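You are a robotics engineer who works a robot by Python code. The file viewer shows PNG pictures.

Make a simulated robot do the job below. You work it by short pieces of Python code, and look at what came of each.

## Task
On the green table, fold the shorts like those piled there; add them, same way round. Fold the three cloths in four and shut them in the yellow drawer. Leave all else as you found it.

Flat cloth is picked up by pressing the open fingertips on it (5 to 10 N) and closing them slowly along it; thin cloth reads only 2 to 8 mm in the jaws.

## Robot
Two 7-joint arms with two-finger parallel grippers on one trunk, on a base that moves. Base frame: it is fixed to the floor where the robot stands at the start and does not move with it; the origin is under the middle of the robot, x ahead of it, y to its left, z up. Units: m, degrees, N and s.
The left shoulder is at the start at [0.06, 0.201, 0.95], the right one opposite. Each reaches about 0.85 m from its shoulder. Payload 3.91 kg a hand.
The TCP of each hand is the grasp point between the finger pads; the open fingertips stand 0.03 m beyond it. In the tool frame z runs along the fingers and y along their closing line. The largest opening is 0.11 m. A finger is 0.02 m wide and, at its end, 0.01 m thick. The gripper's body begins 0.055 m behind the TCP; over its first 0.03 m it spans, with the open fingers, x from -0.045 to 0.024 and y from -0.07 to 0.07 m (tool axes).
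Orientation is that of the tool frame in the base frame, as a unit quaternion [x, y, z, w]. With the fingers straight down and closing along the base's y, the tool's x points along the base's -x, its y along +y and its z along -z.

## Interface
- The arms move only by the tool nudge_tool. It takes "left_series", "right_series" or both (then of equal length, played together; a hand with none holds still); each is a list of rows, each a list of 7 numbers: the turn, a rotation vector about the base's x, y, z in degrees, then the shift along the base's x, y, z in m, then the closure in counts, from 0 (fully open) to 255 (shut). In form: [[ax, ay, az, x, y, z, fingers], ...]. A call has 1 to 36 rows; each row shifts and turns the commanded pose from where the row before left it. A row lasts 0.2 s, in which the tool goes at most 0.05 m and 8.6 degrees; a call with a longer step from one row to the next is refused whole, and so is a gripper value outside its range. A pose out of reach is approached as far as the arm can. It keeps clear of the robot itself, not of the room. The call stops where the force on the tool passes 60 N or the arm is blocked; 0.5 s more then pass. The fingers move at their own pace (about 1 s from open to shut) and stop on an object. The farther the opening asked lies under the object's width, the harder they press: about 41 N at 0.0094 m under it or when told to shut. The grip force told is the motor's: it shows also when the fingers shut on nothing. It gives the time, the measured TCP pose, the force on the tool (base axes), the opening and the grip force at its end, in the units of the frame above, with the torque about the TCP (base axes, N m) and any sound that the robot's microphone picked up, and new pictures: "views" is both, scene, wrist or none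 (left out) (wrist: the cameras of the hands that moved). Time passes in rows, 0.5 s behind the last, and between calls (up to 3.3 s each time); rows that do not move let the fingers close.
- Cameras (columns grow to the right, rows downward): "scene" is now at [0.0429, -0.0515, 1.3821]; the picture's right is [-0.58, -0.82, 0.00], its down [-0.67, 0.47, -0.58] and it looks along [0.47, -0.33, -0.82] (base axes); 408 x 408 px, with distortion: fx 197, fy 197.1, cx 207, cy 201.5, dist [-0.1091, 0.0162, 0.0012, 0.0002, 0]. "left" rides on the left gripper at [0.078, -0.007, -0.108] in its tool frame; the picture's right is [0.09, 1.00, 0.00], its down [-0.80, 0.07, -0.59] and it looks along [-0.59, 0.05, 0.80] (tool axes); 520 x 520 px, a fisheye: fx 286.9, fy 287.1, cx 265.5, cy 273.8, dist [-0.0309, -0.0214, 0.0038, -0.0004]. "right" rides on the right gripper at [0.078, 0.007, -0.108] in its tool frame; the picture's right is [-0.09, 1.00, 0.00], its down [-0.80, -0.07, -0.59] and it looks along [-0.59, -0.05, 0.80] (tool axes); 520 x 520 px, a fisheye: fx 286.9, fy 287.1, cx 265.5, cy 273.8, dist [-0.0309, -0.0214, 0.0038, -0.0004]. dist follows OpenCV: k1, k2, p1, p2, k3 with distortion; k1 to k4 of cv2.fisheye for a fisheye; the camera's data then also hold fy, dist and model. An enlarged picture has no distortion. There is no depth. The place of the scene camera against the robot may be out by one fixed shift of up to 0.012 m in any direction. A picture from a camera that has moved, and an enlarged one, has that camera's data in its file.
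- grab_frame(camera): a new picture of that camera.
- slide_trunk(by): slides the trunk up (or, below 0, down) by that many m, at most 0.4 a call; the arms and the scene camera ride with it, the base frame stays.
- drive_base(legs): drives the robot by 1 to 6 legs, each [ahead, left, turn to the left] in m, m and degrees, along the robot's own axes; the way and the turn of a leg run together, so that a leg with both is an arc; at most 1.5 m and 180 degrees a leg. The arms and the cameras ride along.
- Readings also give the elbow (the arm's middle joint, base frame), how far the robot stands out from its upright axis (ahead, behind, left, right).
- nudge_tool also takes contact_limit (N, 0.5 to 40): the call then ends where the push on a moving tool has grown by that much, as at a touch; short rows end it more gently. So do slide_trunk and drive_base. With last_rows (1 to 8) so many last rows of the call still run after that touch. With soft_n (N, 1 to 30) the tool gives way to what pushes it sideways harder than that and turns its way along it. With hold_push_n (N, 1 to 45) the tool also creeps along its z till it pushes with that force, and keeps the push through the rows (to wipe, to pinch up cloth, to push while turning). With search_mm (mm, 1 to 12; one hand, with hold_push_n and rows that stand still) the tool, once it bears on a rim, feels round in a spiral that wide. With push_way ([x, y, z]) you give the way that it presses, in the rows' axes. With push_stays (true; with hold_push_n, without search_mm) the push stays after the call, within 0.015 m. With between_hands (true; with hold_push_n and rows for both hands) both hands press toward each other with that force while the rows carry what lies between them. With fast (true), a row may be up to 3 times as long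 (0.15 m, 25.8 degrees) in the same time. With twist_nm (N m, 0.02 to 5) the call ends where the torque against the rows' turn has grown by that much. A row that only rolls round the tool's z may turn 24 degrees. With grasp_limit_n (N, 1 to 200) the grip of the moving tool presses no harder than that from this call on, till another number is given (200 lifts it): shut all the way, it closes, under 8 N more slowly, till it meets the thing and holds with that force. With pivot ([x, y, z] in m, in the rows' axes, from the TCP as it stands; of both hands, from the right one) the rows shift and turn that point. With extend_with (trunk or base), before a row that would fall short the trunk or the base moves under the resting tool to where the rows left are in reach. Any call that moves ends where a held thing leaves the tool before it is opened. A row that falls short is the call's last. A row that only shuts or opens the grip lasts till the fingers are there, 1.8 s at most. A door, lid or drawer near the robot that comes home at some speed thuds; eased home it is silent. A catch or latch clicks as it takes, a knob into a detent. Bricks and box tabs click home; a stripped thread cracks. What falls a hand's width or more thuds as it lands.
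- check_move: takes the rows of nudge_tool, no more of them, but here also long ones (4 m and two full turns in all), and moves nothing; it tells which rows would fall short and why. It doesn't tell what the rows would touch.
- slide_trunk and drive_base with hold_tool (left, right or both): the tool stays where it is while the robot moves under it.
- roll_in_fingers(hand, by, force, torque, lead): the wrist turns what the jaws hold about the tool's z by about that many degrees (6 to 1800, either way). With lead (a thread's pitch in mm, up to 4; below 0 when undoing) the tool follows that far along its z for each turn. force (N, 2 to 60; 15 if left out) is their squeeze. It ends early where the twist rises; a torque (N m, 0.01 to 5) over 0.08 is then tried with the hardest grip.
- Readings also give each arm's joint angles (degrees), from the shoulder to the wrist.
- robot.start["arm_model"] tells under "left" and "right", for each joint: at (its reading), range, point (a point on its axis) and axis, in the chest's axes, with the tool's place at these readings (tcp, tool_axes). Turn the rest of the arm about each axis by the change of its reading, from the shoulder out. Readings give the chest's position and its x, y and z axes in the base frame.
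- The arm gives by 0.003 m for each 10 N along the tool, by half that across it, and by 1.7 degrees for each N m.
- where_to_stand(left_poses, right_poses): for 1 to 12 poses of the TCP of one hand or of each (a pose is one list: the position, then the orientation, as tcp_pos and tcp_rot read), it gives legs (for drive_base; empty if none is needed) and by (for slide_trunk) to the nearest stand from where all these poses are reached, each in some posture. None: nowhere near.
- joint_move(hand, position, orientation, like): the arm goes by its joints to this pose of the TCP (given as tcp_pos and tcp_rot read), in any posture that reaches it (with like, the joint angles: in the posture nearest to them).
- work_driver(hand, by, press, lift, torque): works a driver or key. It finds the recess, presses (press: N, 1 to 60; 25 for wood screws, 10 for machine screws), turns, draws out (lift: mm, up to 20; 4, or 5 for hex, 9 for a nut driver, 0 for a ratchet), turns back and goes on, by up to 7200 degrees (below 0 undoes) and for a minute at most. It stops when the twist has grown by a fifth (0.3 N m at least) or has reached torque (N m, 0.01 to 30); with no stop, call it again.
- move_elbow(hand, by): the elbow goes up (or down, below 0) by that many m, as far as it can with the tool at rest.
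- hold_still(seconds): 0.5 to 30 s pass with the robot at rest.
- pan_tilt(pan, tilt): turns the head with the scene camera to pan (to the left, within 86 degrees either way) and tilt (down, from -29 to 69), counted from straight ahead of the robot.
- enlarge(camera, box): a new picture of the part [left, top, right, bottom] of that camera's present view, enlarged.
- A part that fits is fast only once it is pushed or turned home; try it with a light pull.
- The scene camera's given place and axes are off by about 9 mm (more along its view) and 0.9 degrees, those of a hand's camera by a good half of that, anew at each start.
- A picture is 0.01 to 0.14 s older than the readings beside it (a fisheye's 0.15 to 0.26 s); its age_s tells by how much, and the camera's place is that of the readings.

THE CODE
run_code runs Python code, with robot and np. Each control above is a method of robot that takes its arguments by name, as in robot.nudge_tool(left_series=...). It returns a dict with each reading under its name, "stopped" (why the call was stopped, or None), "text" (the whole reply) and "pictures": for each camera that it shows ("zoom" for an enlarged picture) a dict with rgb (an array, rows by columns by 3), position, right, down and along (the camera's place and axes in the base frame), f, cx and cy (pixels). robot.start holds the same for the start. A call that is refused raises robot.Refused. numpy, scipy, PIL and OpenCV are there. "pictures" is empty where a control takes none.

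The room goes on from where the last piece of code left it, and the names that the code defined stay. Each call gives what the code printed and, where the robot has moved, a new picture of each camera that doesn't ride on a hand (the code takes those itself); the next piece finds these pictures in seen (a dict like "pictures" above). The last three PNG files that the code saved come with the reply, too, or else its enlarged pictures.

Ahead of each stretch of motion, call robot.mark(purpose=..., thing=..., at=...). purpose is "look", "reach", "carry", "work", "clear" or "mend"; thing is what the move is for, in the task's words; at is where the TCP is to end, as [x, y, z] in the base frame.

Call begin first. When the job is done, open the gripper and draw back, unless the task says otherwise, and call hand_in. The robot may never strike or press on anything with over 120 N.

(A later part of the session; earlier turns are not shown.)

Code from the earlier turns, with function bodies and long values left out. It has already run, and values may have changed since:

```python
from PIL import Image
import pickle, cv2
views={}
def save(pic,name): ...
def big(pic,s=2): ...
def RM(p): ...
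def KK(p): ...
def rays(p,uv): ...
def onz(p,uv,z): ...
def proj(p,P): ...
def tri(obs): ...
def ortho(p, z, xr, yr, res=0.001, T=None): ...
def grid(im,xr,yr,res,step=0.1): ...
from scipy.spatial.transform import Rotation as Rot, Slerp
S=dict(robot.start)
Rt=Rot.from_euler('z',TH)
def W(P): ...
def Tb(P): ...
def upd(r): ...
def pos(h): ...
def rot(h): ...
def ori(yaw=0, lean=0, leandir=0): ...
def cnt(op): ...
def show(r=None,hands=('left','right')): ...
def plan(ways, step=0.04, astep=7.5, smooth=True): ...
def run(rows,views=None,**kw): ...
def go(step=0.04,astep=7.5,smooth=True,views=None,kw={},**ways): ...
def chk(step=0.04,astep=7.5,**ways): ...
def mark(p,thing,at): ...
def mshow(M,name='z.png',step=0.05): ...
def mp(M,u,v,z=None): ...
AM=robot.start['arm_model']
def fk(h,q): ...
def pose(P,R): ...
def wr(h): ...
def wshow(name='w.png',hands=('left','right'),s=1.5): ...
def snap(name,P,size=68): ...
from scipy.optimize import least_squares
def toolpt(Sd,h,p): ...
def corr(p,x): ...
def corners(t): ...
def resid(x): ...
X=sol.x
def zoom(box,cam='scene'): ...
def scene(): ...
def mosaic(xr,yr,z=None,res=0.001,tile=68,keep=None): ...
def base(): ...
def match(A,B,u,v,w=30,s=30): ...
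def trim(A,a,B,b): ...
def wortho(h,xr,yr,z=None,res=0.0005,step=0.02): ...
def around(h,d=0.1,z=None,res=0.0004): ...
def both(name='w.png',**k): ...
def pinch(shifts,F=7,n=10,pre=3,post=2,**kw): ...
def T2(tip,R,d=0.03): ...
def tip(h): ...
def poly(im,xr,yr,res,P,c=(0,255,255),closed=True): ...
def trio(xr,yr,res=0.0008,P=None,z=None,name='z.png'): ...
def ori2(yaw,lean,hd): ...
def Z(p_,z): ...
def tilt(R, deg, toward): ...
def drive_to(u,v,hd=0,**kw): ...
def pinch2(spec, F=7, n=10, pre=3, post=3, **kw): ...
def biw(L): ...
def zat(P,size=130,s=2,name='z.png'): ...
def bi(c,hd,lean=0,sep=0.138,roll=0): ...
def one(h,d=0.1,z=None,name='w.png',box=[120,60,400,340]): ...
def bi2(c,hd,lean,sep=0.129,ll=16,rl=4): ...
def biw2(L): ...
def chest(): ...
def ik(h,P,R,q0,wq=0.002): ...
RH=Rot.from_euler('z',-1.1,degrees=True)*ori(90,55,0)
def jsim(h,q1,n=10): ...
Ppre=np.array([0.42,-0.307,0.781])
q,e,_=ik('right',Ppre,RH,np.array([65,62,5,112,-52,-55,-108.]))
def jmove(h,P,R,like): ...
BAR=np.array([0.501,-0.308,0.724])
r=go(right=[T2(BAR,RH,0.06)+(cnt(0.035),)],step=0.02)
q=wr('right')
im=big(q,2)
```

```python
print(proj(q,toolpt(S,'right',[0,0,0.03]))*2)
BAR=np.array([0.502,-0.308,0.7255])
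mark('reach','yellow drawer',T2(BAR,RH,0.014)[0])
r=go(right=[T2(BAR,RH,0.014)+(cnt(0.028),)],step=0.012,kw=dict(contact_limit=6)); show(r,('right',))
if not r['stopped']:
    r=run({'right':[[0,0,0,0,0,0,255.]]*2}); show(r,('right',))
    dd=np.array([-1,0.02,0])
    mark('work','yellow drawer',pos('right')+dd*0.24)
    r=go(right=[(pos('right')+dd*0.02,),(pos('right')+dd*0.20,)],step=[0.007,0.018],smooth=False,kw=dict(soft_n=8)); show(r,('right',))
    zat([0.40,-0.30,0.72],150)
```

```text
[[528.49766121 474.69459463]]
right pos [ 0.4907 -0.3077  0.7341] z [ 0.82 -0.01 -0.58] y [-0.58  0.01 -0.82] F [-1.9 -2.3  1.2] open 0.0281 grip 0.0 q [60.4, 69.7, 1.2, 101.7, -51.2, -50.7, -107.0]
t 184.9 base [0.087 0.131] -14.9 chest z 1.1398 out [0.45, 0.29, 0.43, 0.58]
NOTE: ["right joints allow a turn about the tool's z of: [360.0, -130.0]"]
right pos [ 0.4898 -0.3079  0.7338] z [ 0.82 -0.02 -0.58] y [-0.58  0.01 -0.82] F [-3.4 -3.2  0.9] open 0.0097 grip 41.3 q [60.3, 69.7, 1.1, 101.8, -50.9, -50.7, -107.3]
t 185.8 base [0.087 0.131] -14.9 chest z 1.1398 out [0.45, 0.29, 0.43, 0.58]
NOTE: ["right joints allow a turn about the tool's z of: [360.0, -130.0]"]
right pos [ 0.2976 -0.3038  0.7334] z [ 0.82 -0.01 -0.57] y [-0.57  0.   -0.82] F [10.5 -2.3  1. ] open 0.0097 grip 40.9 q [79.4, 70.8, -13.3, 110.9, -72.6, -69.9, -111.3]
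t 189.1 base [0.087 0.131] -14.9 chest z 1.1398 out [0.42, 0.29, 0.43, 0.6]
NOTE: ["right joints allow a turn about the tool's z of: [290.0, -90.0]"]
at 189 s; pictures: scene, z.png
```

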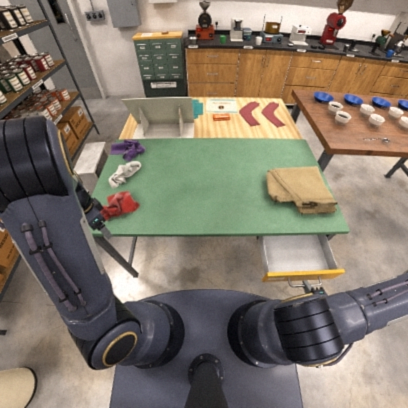

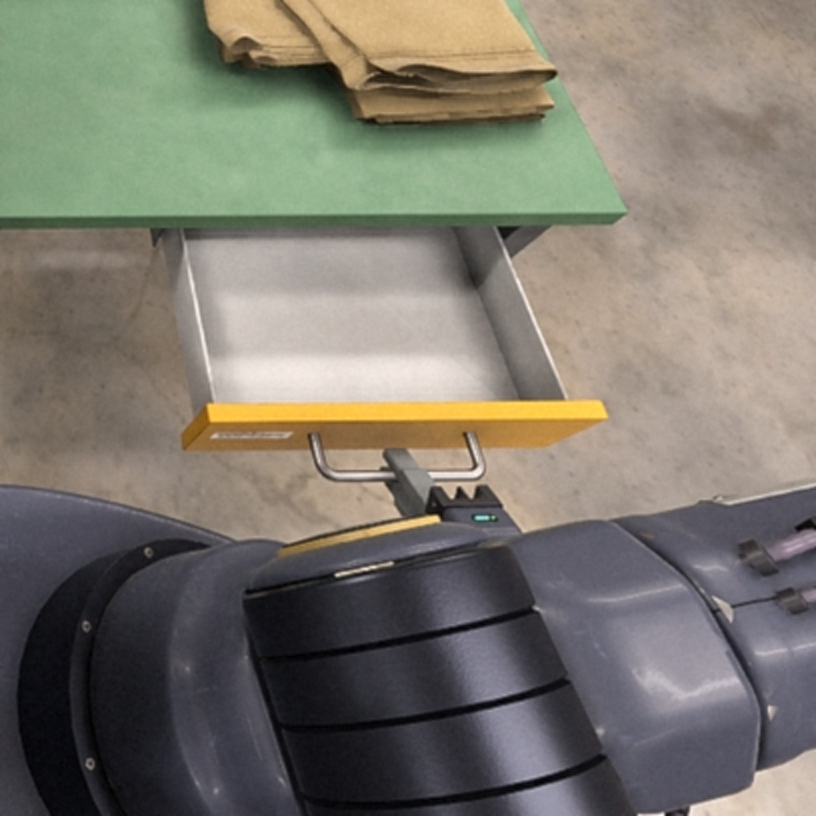

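```python
w=dict(right=[(pos('right')+dd*0.12,)]); print(chk(step=0.01,**w))
mark('work','yellow drawer',pos('right')+dd*0.10)
r=go(step=0.006,kw=dict(contact_limit=10),**w); show(r,('right',))
zat([0.36,-0.30,0.72],150)
```

```text
every row is in reach
STOPPED: stopped in row 21 (right hand): the force on the tool changed by as much as was asked; the commanded pose now lies on the row's line, as far along as the tool got
right pos [ 0.1845 -0.3013  0.7335] z [ 0.82 -0.01 -0.57] y [-0.57  0.   -0.82] F [ 0.2 -0.3  0.8] open 0.0097 grip 40.7 q [91.2, 73.3, -22.5, 106.6, -86.3, -78.9, -111.2]
t 194.7 base [0.087 0.131] -14.9 chest z 1.1397 out [0.42, 0.29, 0.43, 0.6]
NOTE: ["right joints allow a turn about the tool's z of: [280.0, -60.0]", "stopped in row 21 (right hand): the force on the tool changed by as much as was asked; the commanded pose now lies on the row's line, as far along as the tool got"]
at 195 s; pictures: scene, z.png
```

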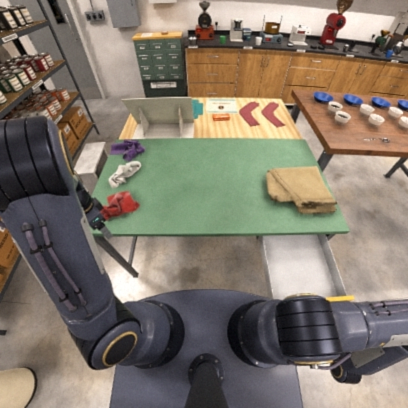

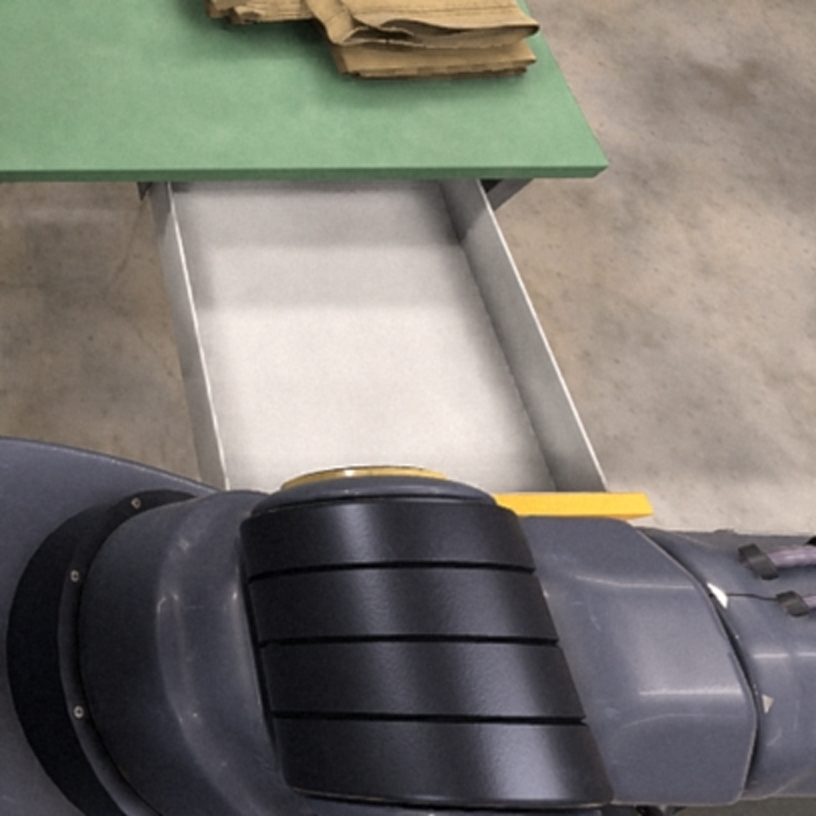

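```python
pr=pos('right'); zt=RH.apply([0,0,1])
wrr=[(pr,None,cnt(0.03)),(pr,None,cnt(0.035)),(pr-zt*0.04,None,None),(pr-zt*0.04+[0,0,0.09],None,cnt(0.05))]
rows=plan(dict(right=wrr),step=0.025,smooth=False)
c=robot.check_move(right_series=rows['right'])['text']; print(c)
if c.startswith('every'):
    mark('clear','yellow drawer',wrr[-1][0])
    r=run(rows); show(r,('right',))
    Pr=np.array([0.45,-0.20,1.02]); q,e,_=ik('right',Pr,ori(60),np.array([38,15,10,106,-25,52,-80.])); print(q,e); jsim('right',q)
```

```text
every row is in reach
right pos [ 0.151  -0.3013  0.8476] z [ 0.82 -0.02 -0.58] y [-0.58  0.01 -0.82] F [-1.4 -2.1  1. ] open 0.0497 grip 0.0 q [92.4, 55.3, -31.8, 119.9, -98.1, -84.0, -108.8]
t 197.1 base [0.087 0.131] -14.9 chest z 1.1397 out [0.42, 0.29, 0.43, 0.6]
NOTE: ["right joints allow a turn about the tool's z of: [280.0, -60.0]"]
[ 26.  15.  12. 116. -31.  48. -55.] 0.0
0.0 tcp [ 0.15  -0.301  0.848] wrist [-0.02 -0.3   0.97] elbow [ 0.12 -0.4   1.23]
0.1 tcp [ 0.182 -0.331  0.828] wrist [ 0.03 -0.33  0.97] elbow [ 0.15 -0.39  1.25]
0.2 tcp [ 0.219 -0.36   0.818] wrist [ 0.09 -0.35  0.98] elbow [ 0.18 -0.38  1.27]
0.3 tcp [ 0.26  -0.382  0.819] wrist [ 0.15 -0.37  0.99] elbow [ 0.2  -0.36  1.3 ]
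0.4 tcp [ 0.303 -0.395  0.83 ] wrist [ 0.21 -0.37  1.01] elbow [ 0.22 -0.35  1.32]
0.5 tcp [ 0.345 -0.394  0.849] wrist [ 0.26 -0.37  1.03] elbow [ 0.23 -0.33  1.34]
0.6 tcp [ 0.384 -0.38   0.874] wrist [ 0.32 -0.35  1.07] elbow [ 0.24 -0.3   1.36]
0.7 tcp [ 0.417 -0.352  0.905] wrist [ 0.37 -0.32  1.1 ] elbow [ 0.24 -0.28  1.38]
0.8 tcp [ 0.441 -0.311  0.94 ] wrist [ 0.4  -0.29  1.14] elbow [ 0.24 -0.26  1.4 ]
0.9 tcp [ 0.453 -0.26   0.979] wrist [ 0.43 -0.25  1.18] elbow [ 0.23 -0.24  1.42]
1.0 tcp [ 0.45  -0.203  1.022] wrist [ 0.45 -0.2   1.23] elbow [ 0.22 -0.22  1.43]
at 197 s; pictures: scene
```

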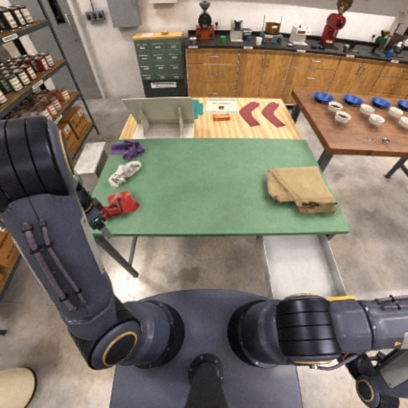

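```python
mark('clear','yellow drawer',Pr)
r=go(right=[(pos('right')+[0.06,0,0.06],)])
r=jmove('right',Pr,ori(60),q); show(r,('right',))
Pl=np.array([0.44,0.56,1.03]); ql,e,_=ik('left',Pl,ori(-40),np.array([10,12,-20,108,-14,51,-60.])); print(ql,e); jsim('left',ql,5)
mark('reach','cloths',Pl)
r=jmove('left',Pl,ori(-40),ql); show(r)
mark('reach','cloths',Pl+[0.2,0.17,0])
r=drive_to(0.27,0.30,0); show(r)
```

```text
right pos [ 0.4502 -0.1996  1.0205] z [ 0.  0. -1.] y [-0.87  0.5   0.  ] F [-0.9 -0.2 -0.2] open 0.0497 grip 0.0 q [22.7, 14.8, 8.8, 116.5, -29.9, 47.7, -55.7]
t 201.5 base [0.087 0.131] -14.9 chest z 1.1403 out [0.43, 0.29, 0.43, 0.41]
[ 14.  13. -22. 109. -15.  48. -65.] 0.0
0.0 tcp [0.461 0.484 1.02 ] wrist [0.46 0.48 1.23] elbow [0.3  0.34 1.45]
0.2 tcp [0.453 0.491 1.009] wrist [0.46 0.5  1.21] elbow [0.3  0.37 1.44]
0.4 tcp [0.448 0.501 1.005] wrist [0.46 0.52 1.21] elbow [0.29 0.4  1.44]
0.6 tcp [0.445 0.515 1.007] wrist [0.45 0.53 1.21] elbow [0.27 0.43 1.44]
0.8 tcp [0.443 0.533 1.016] wrist [0.45 0.54 1.22] elbow [0.25 0.45 1.44]
1.0 tcp [0.442 0.555 1.03 ] wrist [0.44 0.56 1.24] elbow [0.23 0.46 1.44]
left pos [0.4405 0.5602 1.03  ] z [-0. -0. -1.] y [ 0.64  0.77 -0.  ] F [-0.   0.1 -0.1] open 0.0853 grip 0.2 q [14.9, 12.9, -21.7, 108.4, -15.4, 48.8, -65.1]
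right pos [ 0.4503 -0.1994  1.0199] z [ 0.  0. -1.] y [-0.87  0.5   0.  ] F [-0.5 -0.4 -0.3] open 0.0497 grip 0.1 q [22.8, 14.7, 8.8, 116.4, -29.8, 47.9, -55.8]
t 203.7 base [0.087 0.131] -14.9 chest z 1.1388 out [0.43, 0.29, 0.5, 0.41]
left pos [0.6244 0.7248 1.0297] z [-0. -0. -1.] y [ 0.64  0.77 -0.  ] F [ 0.2  0.4 -0.1] open 0.0853 grip 0.0 q [14.8, 13.0, -21.8, 108.4, -15.3, 48.8, -65.1]
right pos [ 0.6313 -0.0347  1.0198] z [ 0.  0. -1.] y [-0.87  0.5   0.  ] F [-0.5 -0.1 -0.1] open 0.0497 grip 0.1 q [22.8, 14.8, 8.8, 116.4, -29.8, 47.9, -55.8]
t 205.9 base [0.272 0.299] -15.0 chest z 1.1388 out [0.43, 0.29, 0.5, 0.41]
at 206 s; pictures: scene
```

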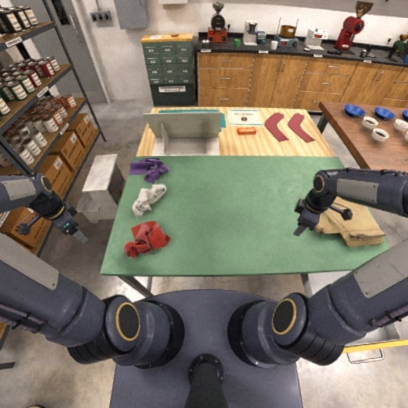

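```python
qr=zat([0.69,0.545,0.82],60,name=None); qw=zat([0.90,0.565,0.82],52,name=None); qp=zat([1.12,0.60,0.82],52,name=None)
views['red0'],views['white0'],views['purple0']=qr,qw,qp
def enh(im,g=0.75): return (255*(im/255.)**g).astype(np.uint8)
Image.fromarray(enh(big(qr,2.5))).save('z.png'); Image.fromarray(np.hstack([big(qw,2.3),enh(big(qp,2.3))])).save('z2.png')
views['redL']=zoom([60,100,330,370],'left')
Image.fromarray(np.hstack([enh(big(views['redL'],1.8)),big(wr('left'),1.8)])).save('w.png')
```

```text
at 206 s; pictures: z.png, z2.png, w.png
```

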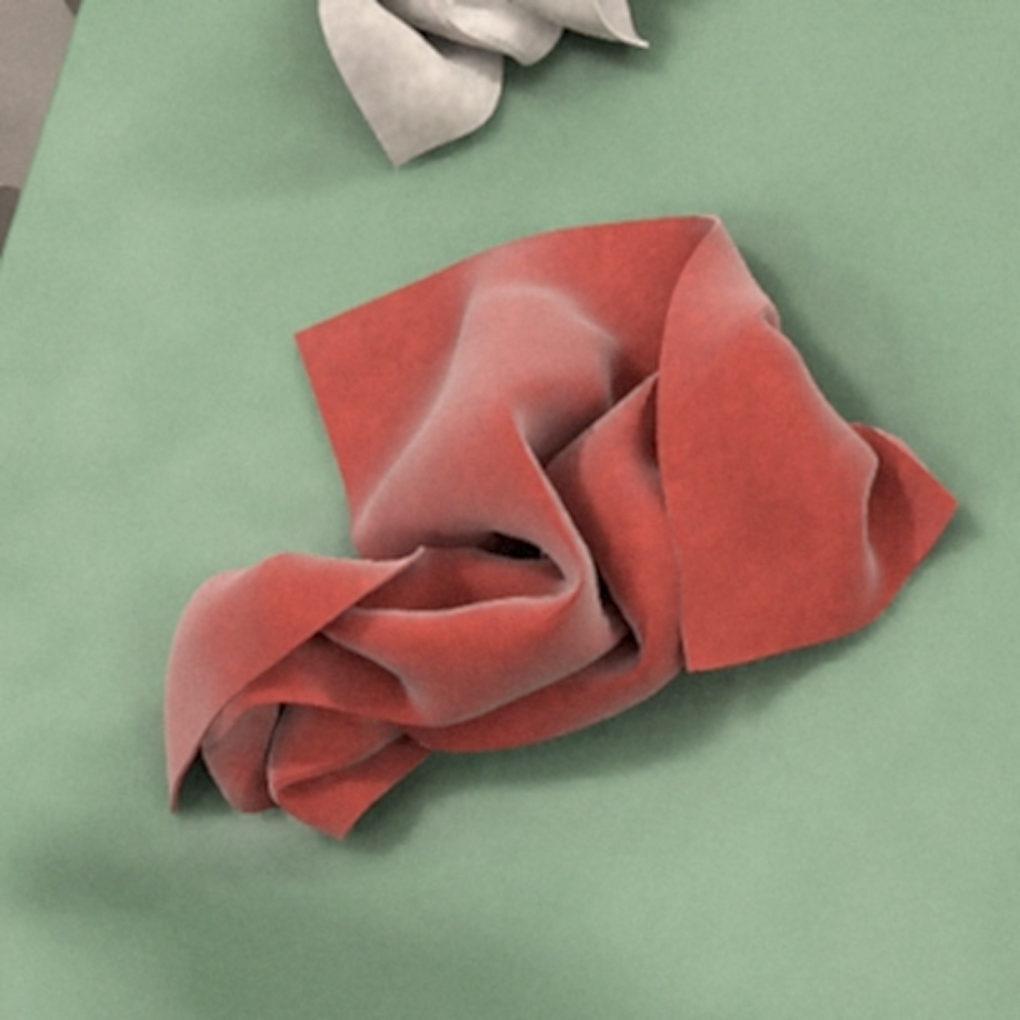

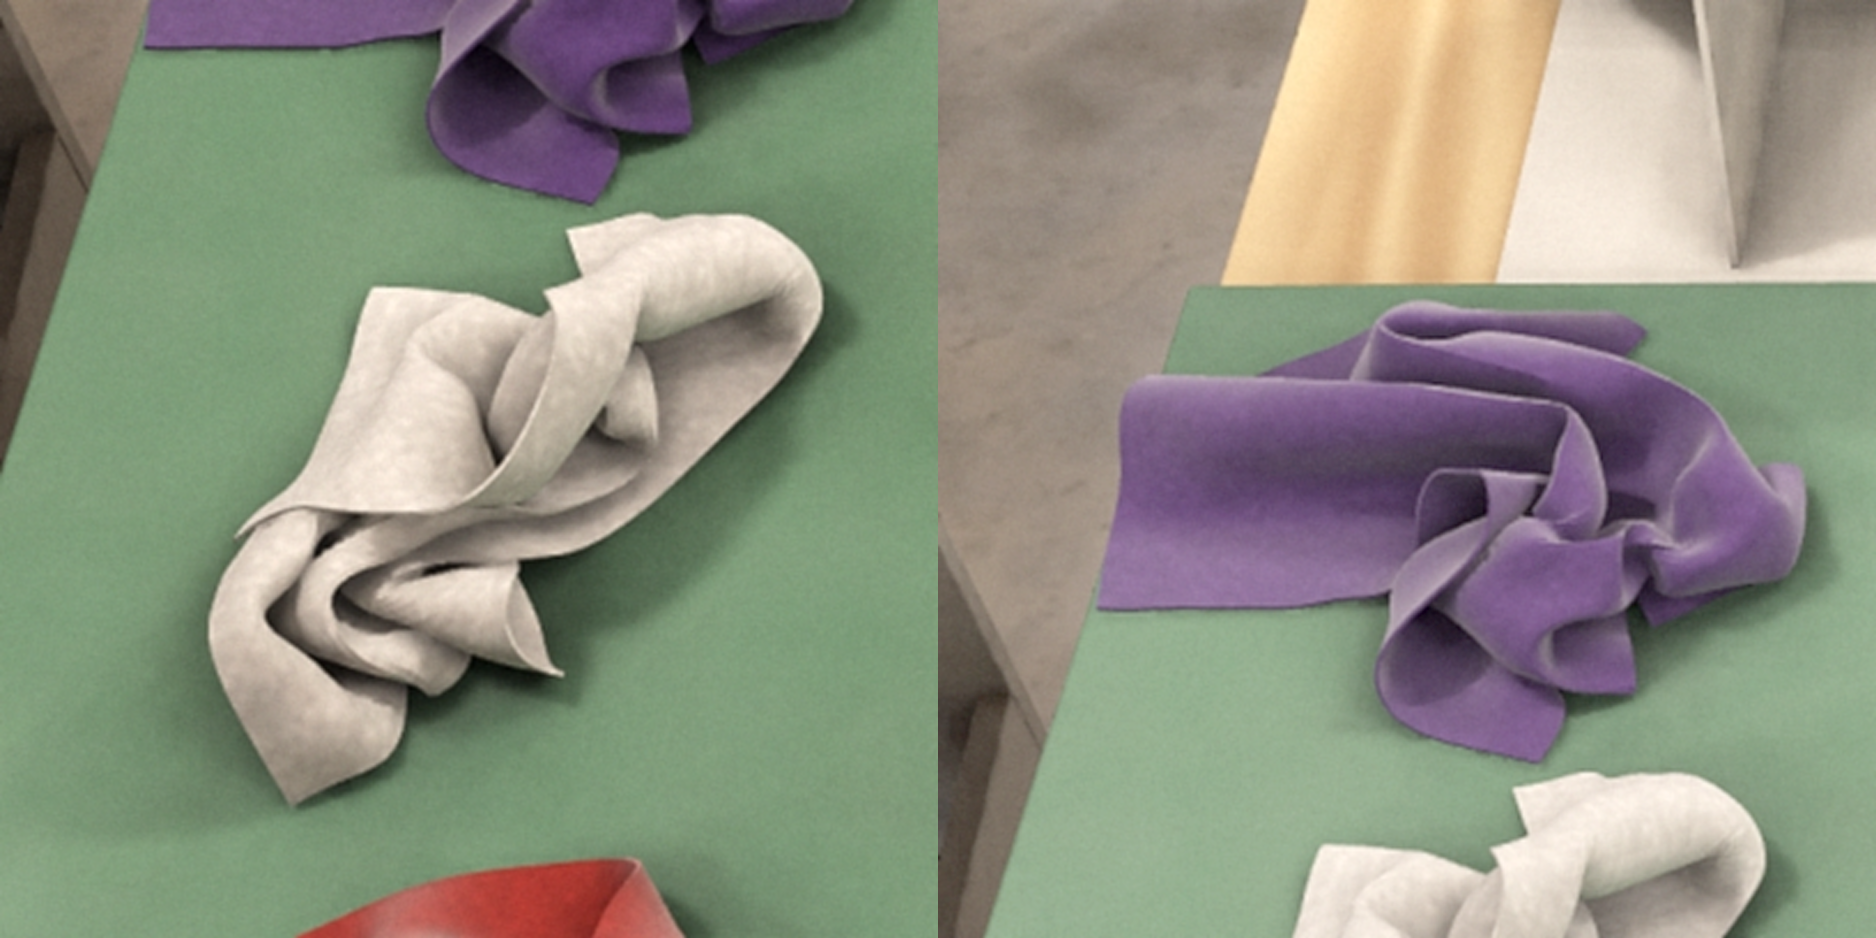

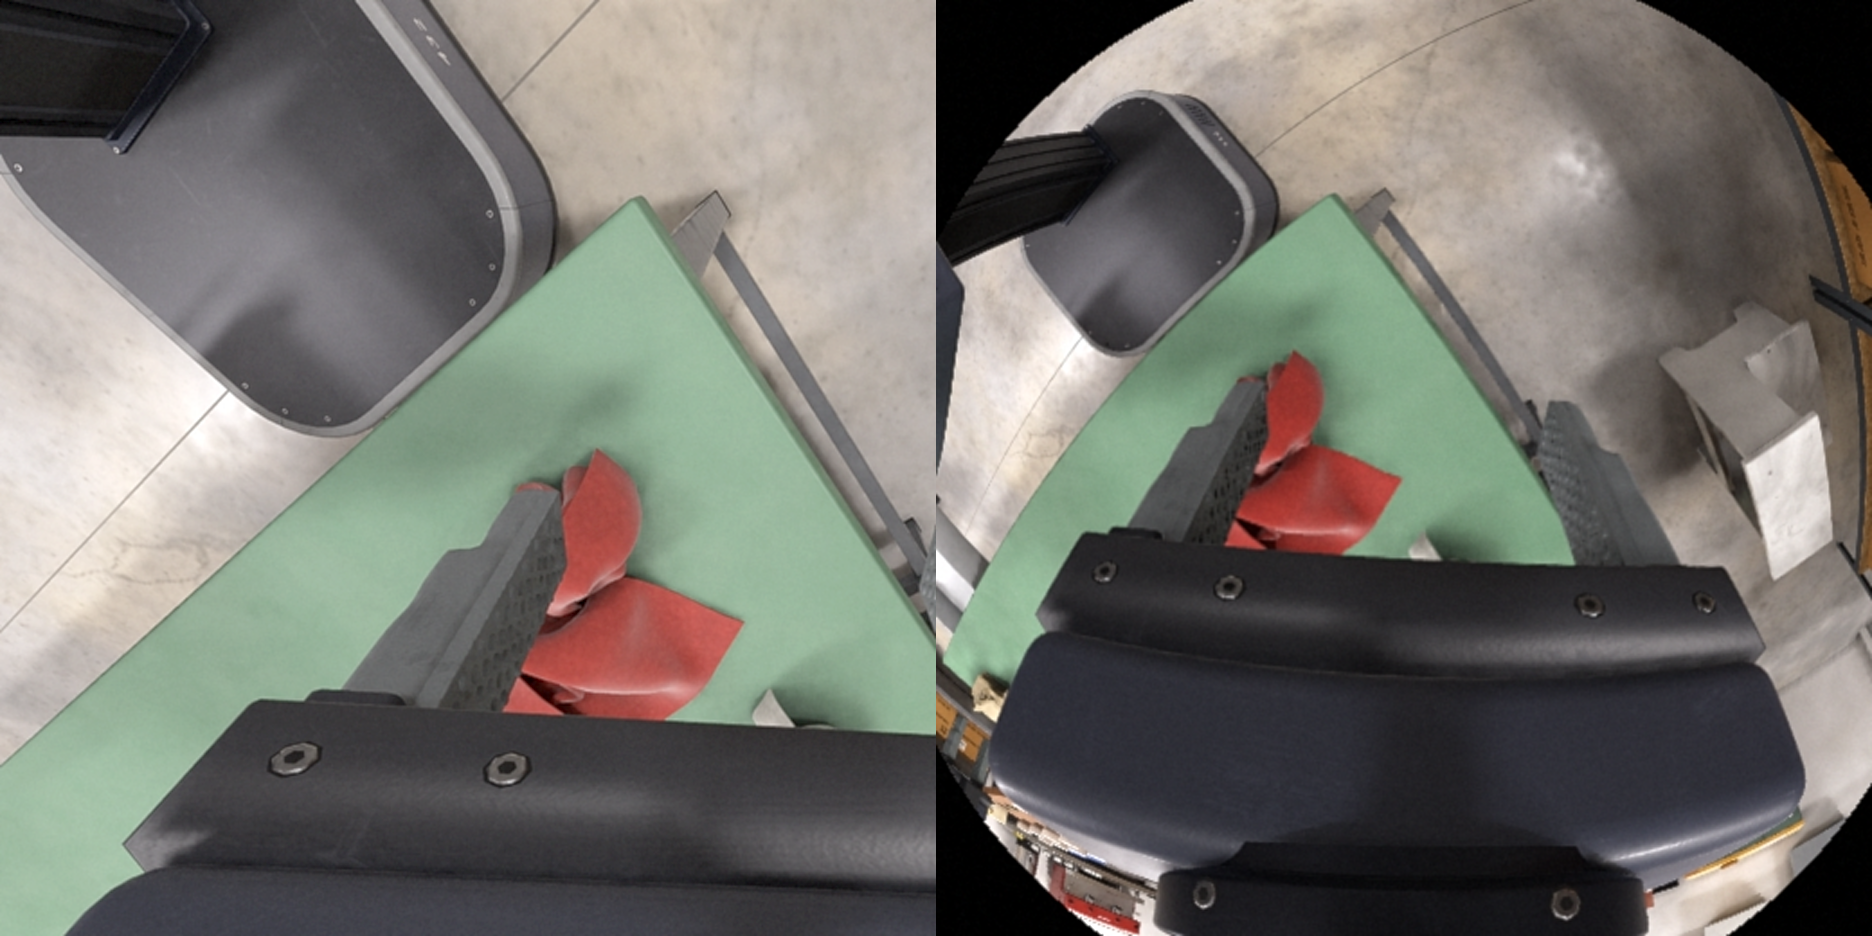

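```python
def tileof(M,P):
    best=None
    for q in M['pics']:
        u,v=proj(q,W(P))[0]; d=max(abs(u-204),abs(v-204))
        if best is None or d<best[0]: best=(d,q)
    return best[1]
def reproj(M,P,size=0.3,n=900):
    # a virtual picture from the mosaic's camera, aimed at P
    c=W(M['cam']); al=W(P)-c; D=np.linalg.norm(al); al/=D; ri=np.cross(al,W([1,0,0.3])); ri/=-np.linalg.norm(ri)*np.sign(ri@W([0,1,0])); dn=np.cross(al,ri)
    q=dict(position=c,right=ri,down=dn,along=al,f=n*D/size,cx=n/2,cy=n/2)
    U,V=np.meshgrid(np.arange(n),np.arange(n)); d=rays(q,np.c_[U.ravel(),V.ravel()]); PP=c+d
    acc=np.zeros((n,n,3),np.float32); wt=np.zeros((n,n),np.float32)
    for t in M['pics']:
        w=proj(t,PP).reshape(n,n,2).astype(np.float32)
        ww=np.clip(np.minimum(np.minimum(w[...,0],407-w[...,0]),np.minimum(w[...,1],407-w[...,1]))/40,0,1)
        if ww.max()>0: acc+=cv2.remap(t['rgb'],w[...,0],w[...,1],cv2.INTER_CUBIC)*ww[...,None]; wt+=ww
    q['rgb']=(acc/np.maximum(wt,1e-6)[...,None]).clip(0,255).astype(np.uint8); return q
q1=reproj(views['m1'],[0.69,0.53,0.82]); Image.fromarray(enh(q1['rgb'])).save('z.png')
def epi(q,uv,zs=(0.80,0.82,0.84,0.86)): return [Tb(onz(q,[uv],z))[0] for z in zs]
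for nm,uv in [('A',(297,335)),('B',(688,670)),('fold',(715,217)),('e1',(870,622)),('e2',(957,500))]:
    Ps=epi(qr,np.array(uv)/2.5); print(nm,[(P.round(3).tolist(),proj(q1,W(P))[0].round().tolist()) for P in Ps])
```

```text
A [([0.751, 0.622, 0.8], [282.0, 353.0]), ([0.74, 0.614, 0.82], [266.0, 350.0]), ([0.729, 0.605, 0.84], [251.0, 347.0]), ([0.718, 0.597, 0.86], [234.0, 345.0])]
B [([0.65, 0.502, 0.8], [536.0, 578.0]), ([0.641, 0.496, 0.82], [518.0, 574.0]), ([0.633, 0.491, 0.84], [499.0, 570.0]), ([0.624, 0.486, 0.86], [480.0, 566.0])]
fold [([0.785, 0.511, 0.8], [564.0, 228.0]), ([0.773, 0.506, 0.82], [547.0, 226.0]), ([0.761, 0.5, 0.84], [529.0, 224.0]), ([0.75, 0.495, 0.86], [511.0, 222.0])]
e1 [([0.661, 0.456, 0.8], [666.0, 533.0]), ([0.653, 0.452, 0.82], [647.0, 529.0]), ([0.644, 0.448, 0.84], [627.0, 525.0]), ([0.635, 0.443, 0.86], [606.0, 521.0])]
e2 [([0.696, 0.436, 0.8], [733.0, 432.0]), ([0.686, 0.432, 0.82], [714.0, 429.0]), ([0.676, 0.429, 0.84], [694.0, 426.0]), ([0.667, 0.425, 0.86], [673.0, 422.0])]
at 206 s; pictures: z.png
```

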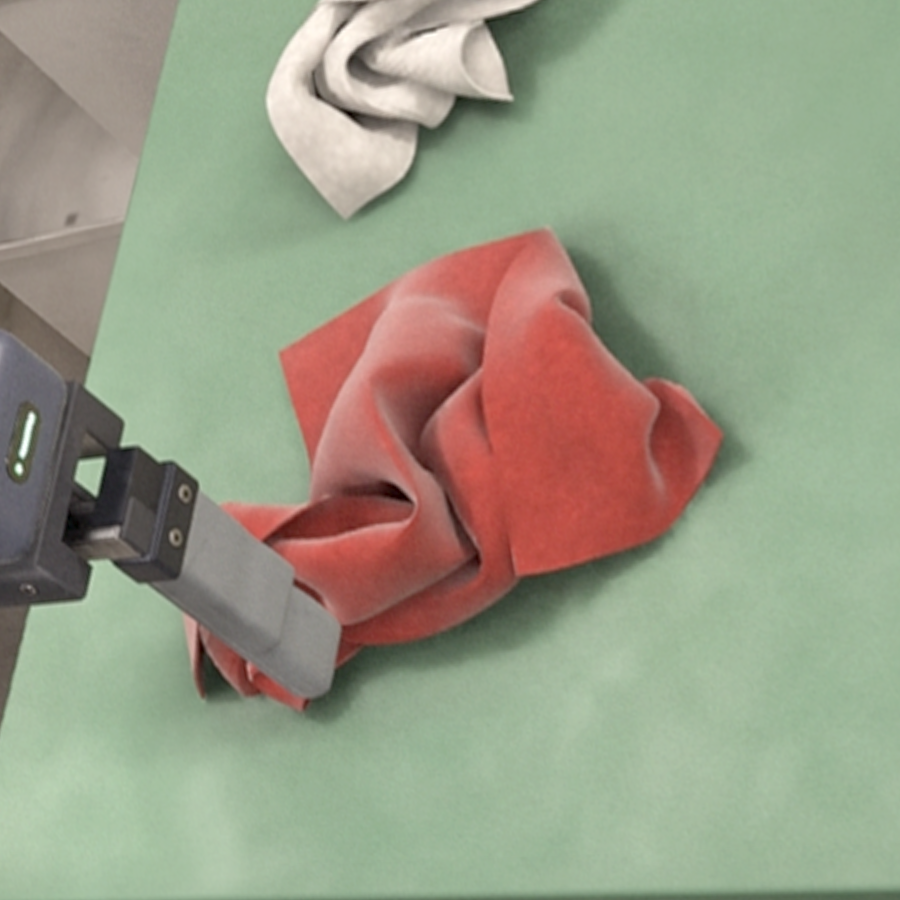

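```python
print(Tb(onz(qr,np.array([(297,335),(400,290),(345,480)])/2.5,0.802)).round(4))
RA=tilt(ori(-68),1.5,202)
wl=[T2([0.70,0.64,0.90],RA)+(cnt(0.04),),T2([0.739,0.600,0.835],RA)+(cnt(0.03),)]
mark('reach','red cloth',wl[-1][0])
r=go(left=wl,step=[0.04,0.025]); show(r,('left',))
one('left',d=0.06,z=0.802)
```

```text
[[0.7497 0.6214 0.802 ]
 [0.7631 0.5955 0.802 ]
 [0.7053 0.5998 0.802 ]]
left pos [0.7393 0.5999 0.865 ] z [-0.02 -0.01 -1.  ] y [ 0.93  0.37 -0.02] F [-0.2  0.1  0.1] open 0.03 grip 0.1 q [8.9, 47.6, -12.8, 98.1, -18.3, 31.7, -68.1]
t 207.9 base [0.272 0.299] -15.0 chest z 1.1389 out [0.52, 0.29, 0.41, 0.41]
NOTE: ["left joints allow a turn about the tool's z of: [130.0, -300.0]"]
at 208 s; pictures: scene, w.png
```

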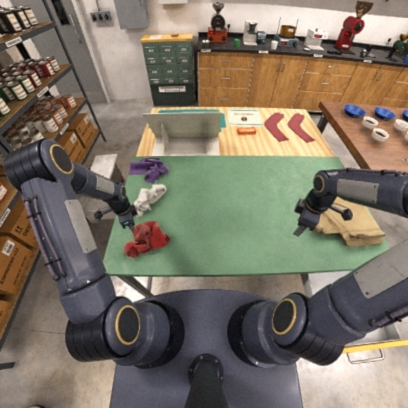

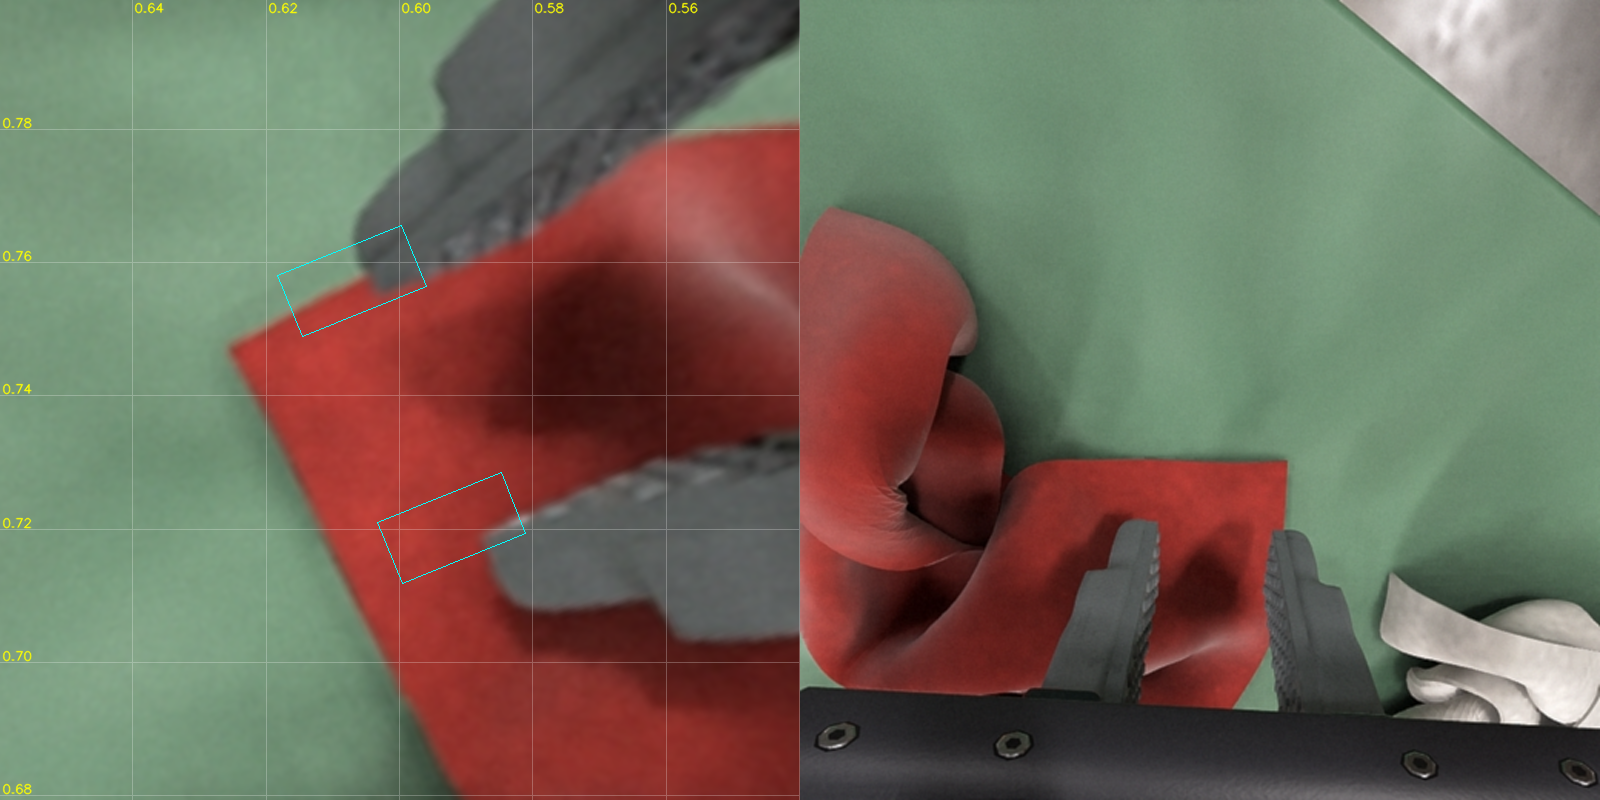

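```python
q=views['zleft']; n_=proj(q,[toolpt(S,'left',[0.01,s*0.015,0.03]) for s in(-1,1)])*800/520; print(n_,q['f'])
qr_=zoom([120,60,400,340],'right'); op=S['right_opening']; n2=proj(qr_,[toolpt(S,'right',[0.01,s*op/2,0.03]) for s in(-1,1)])*800/520; print(n2)
im=cv2.resize(qr_['rgb'],(800,800),interpolation=cv2.INTER_CUBIC); il=cv2.resize(q['rgb'],(800,800),interpolation=cv2.INTER_CUBIC)
for h,I,qq,o in(('left',il,q,0.03),('right',im,qr_,op)):
    for s in(-1,1):
        c=proj(qq,[toolpt(S,h,[a,s*(o/2+b),0.03]) for a,b in((-.01,0),(.01,0),(.01,.01),(-.01,.01))])*800/520
        cv2.polylines(I,[c.astype(np.int32)],True,(0,255,255),1)
Image.fromarray(cv2.resize(np.hstack([il[400:700,200:650],im[400:700,200:650]]),None,fx=2,fy=2,interpolation=cv2.INTER_CUBIC)).save('w.png')
```

```text
[[370.86327555 527.99367556]
 [478.35997479 536.71421046]] 355.1
[[326.08140124 546.49389426]
 [504.6826315  532.13296114]]
at 208 s; pictures: w.png
```

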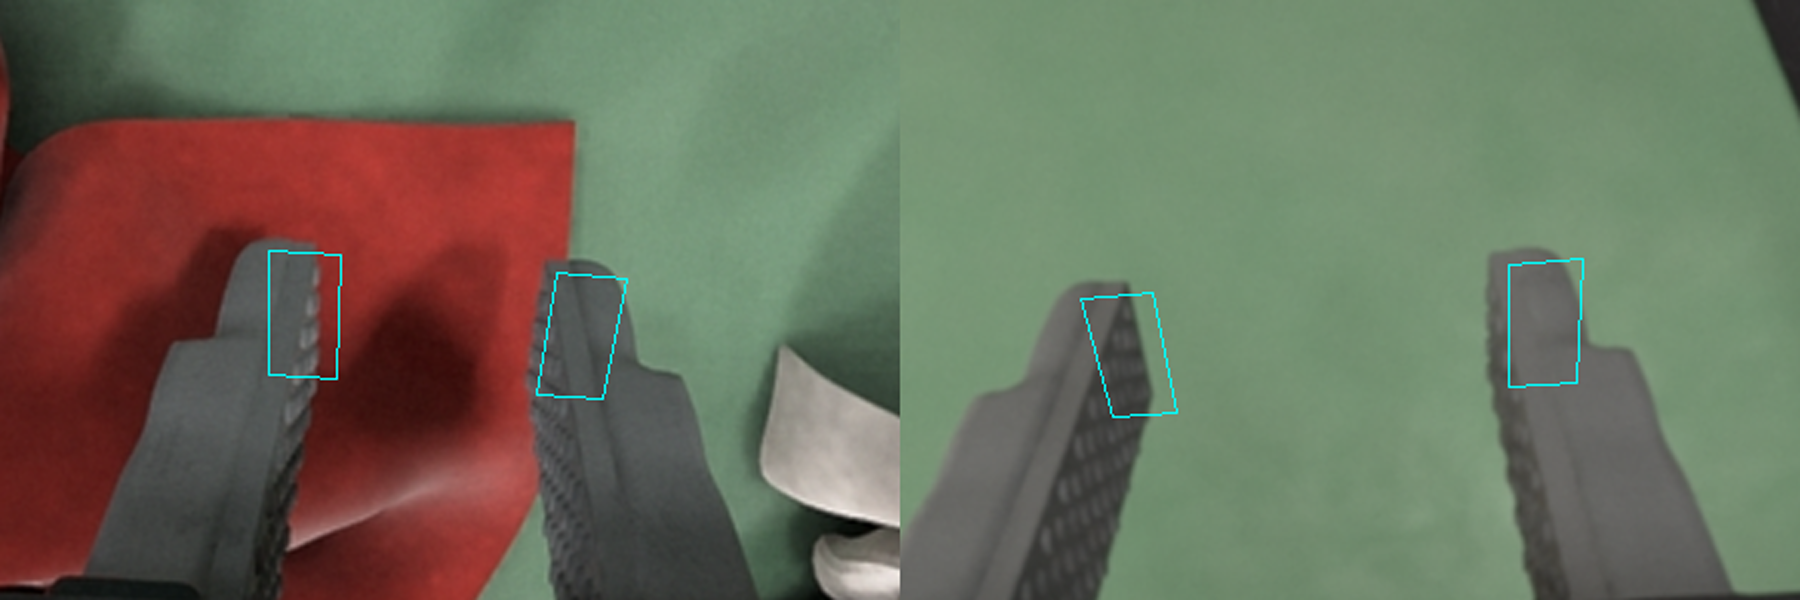

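```python
XW={'left':np.array([-0.005,0.008,0,0.0013,0.0008,0]),'right':np.array([-0.005,0.010,0,0.0015,0.0008,0])}
def wr(h): return corr(robot.grab_frame(camera=h)['pictures'][h],XW[h])
def zoom(box,cam='scene'):
    q=robot.enlarge(camera=cam,box=[float(b) for b in box])['pictures']['zoom']
    return corr(q,X[:6] if cam=='scene' else XW[cam])
def tdown(h,xy,R,z0=0.812,z1=0.795,lim=2.5):
    return go(**{h:[T2([xy[0],xy[1],z0],R),T2([xy[0],xy[1],z1],R)]},step=[0.01,0.004],smooth=False,kw=dict(contact_limit=lim))
RA=tilt(ori(-65),1.5,205)
mark('reach','red cloth',[0.739,0.603,0.832])
r=tdown('left',(0.739,0.604),RA); print(tip('left'),r['stopped'])
mark('work','red cloth',pos('left'))
yv=RA.apply([0,1,0])*[1,1,0]
r=pinch2({'left':(-0.010*yv,[0,0,0])},F=6,n=7,pre=2,push_way=[0,0,-1]); show(r,('left',)); print(tip('left'))
one('left',d=0.06,z=0.802)
```

```text
[0.73875217 0.60432603 0.80271326] stopped in row 8 (left hand): the force on the tool changed by as much as was asked; the commanded pose now lies on the row's line, as far along as the tool got
left pos [0.7324 0.6008 0.8319] z [-0.02 -0.01 -1.  ] y [ 0.91  0.42 -0.02] F [1.1 1.1 6.4] open 0.0 grip 32.2 q [10.1, 52.0, -13.7, 98.0, -18.0, 26.9, -65.7]
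t 212.8 base [0.272 0.299] -15.0 chest z 1.1389 out [0.52, 0.29, 0.41, 0.41]
NOTE: ["left joints allow a turn about the tool's z of: [140.0, -300.0]"]
[0.73172145 0.60049456 0.8019087 ]
at 213 s; pictures: scene, w.png
```

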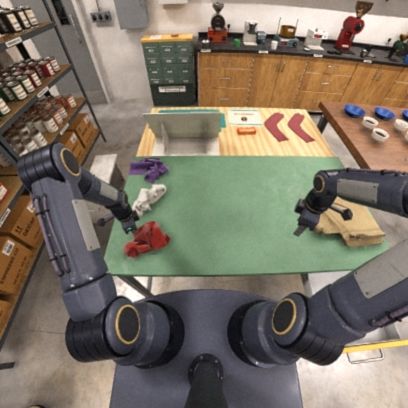

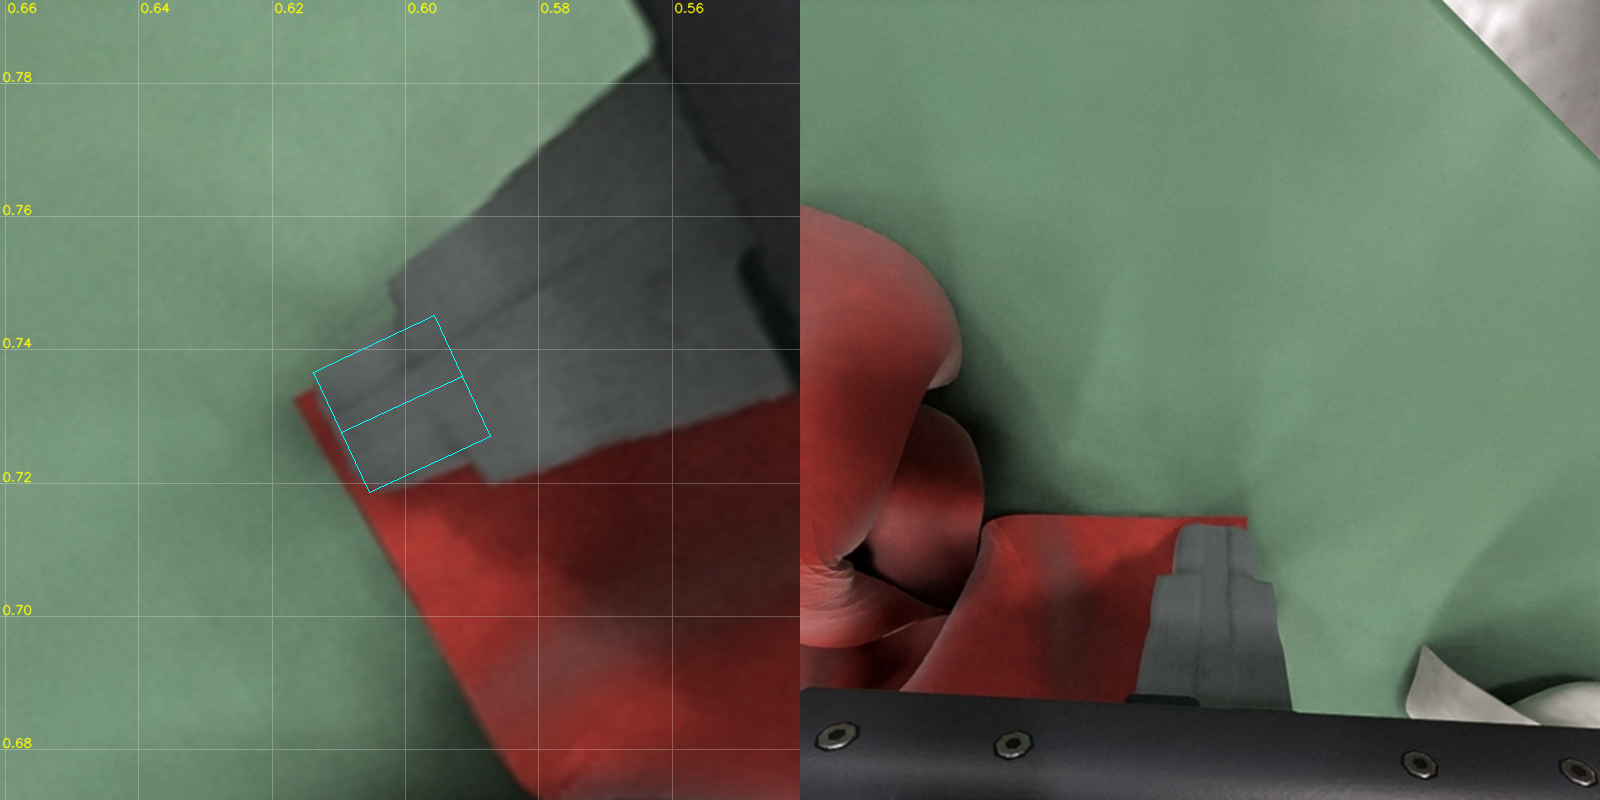

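```python
RA=ori(-63); yv=RA.apply([0,1,0]); xv=RA.apply([1,0,0])
A=np.array([0.7325,0.6165,0]); c=A-yv*(0.009+0.015)-xv*0.014; print(c)
mark('mend','red cloth',[c[0],c[1],0.832])
p_=pos('left')
r=go(left=[(p_+[0,0,0.012],None,255),T2([c[0],c[1],0.818],RA)+(cnt(0.03),),(None,None,cnt(0.03))],step=0.012,smooth=False)
r=go(left=[T2([c[0],c[1],0.796],RA)],step=0.004,kw=dict(contact_limit=2.5)); print(tip('left'),r['stopped'],S['left_opening'])
mark('work','red cloth',pos('left'))
r=pinch2({'left':([0,0,0],[0,0,0])},F=7,n=7,pre=3,push_way=[0,0,-1]); show(r,('left',)); print(tip('left'))
one('left',d=0.06,z=0.802)
```

```text
[0.71747171 0.59313014 0.        ]
[0.7169613  0.59290627 0.80240006] stopped in row 5 (left hand): the force on the tool changed by as much as was asked; the commanded pose now lies on the row's line, as far along as the tool got 0.03
left pos [0.7173 0.5924 0.8319] z [ 0.01  0.   -1.  ] y [0.89 0.45 0.01] F [0.6 0.6 6.9] open 0.0024 grip 31.2 q [7.4, 51.0, -16.2, 103.2, -18.6, 21.3, -61.7]
t 223.5 base [0.272 0.299] -15.0 chest z 1.1389 out [0.5, 0.29, 0.4, 0.41]
NOTE: ["left joints allow a turn about the tool's z of: [150.0, -300.0]"]
[0.71756007 0.59251177 0.80190108]
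at 224 s; pictures: scene, w.png
```

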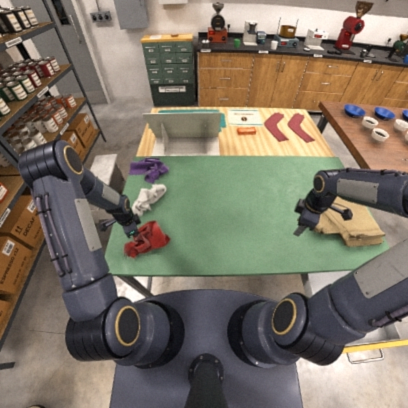

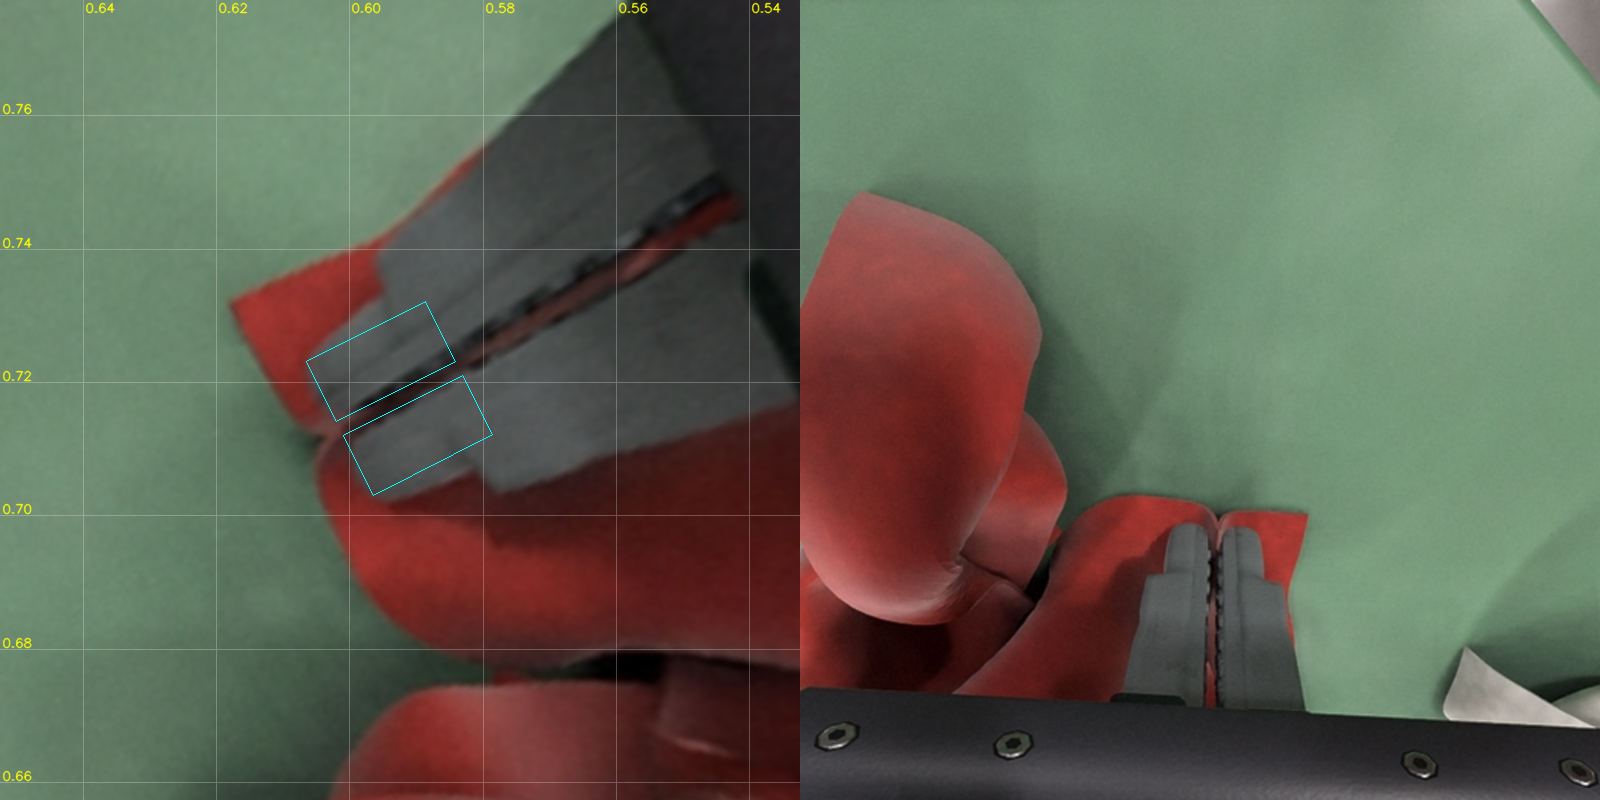

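```python
wl=[T2([0.712,0.57,0.90],ori(-68)),T2([0.70,0.50,1.12],ori(-80)),T2([0.71,0.38,1.235],ori(-90))]
wrr=[([0.64,-0.03,1.02],ori(65,8,90)),([0.67,0.02,1.02],ori(78,30,90)),([0.71,0.10,1.02],ori(90,55,90),cnt(0.06))]
c=chk(left=wl,right=wrr); print(c)
if c.startswith('every'):
    mark('carry','red cloth',wl[-1][0])
    r=go(left=wl,right=wrr,step=0.035); show(r)
    zat([0.71,0.38,1.03],130); wshow()
```

```text
every row is in reach
left pos [0.71   0.3808 1.2613] z [-0.01 -0.   -1.  ] y [ 1.    0.   -0.01] F [-0.   0.2 -0.3] open 0.0024 grip 31.2 q [-27.5, 21.4, 2.3, 76.4, -17.9, 92.7, -57.7]
right pos [0.7102 0.1002 1.0202] z [-0.    0.82 -0.57] y [-1.  0.  0.] F [-0.8 -0.2 -0.8] open 0.0602 grip 0.0 q [43.9, 40.0, 33.4, 100.2, 14.8, 56.9, -115.8]
t 227.7 base [0.272 0.299] -15.0 chest z 1.1389 out [0.5, 0.29, 0.33, 0.51]
NOTE: ["left joints allow a turn about the tool's z of: [120.0, -290.0]", "right joints allow a turn about the tool's z of: [320.0, -120.0]"]
at 229 s; pictures: scene, z.png, w.png
```

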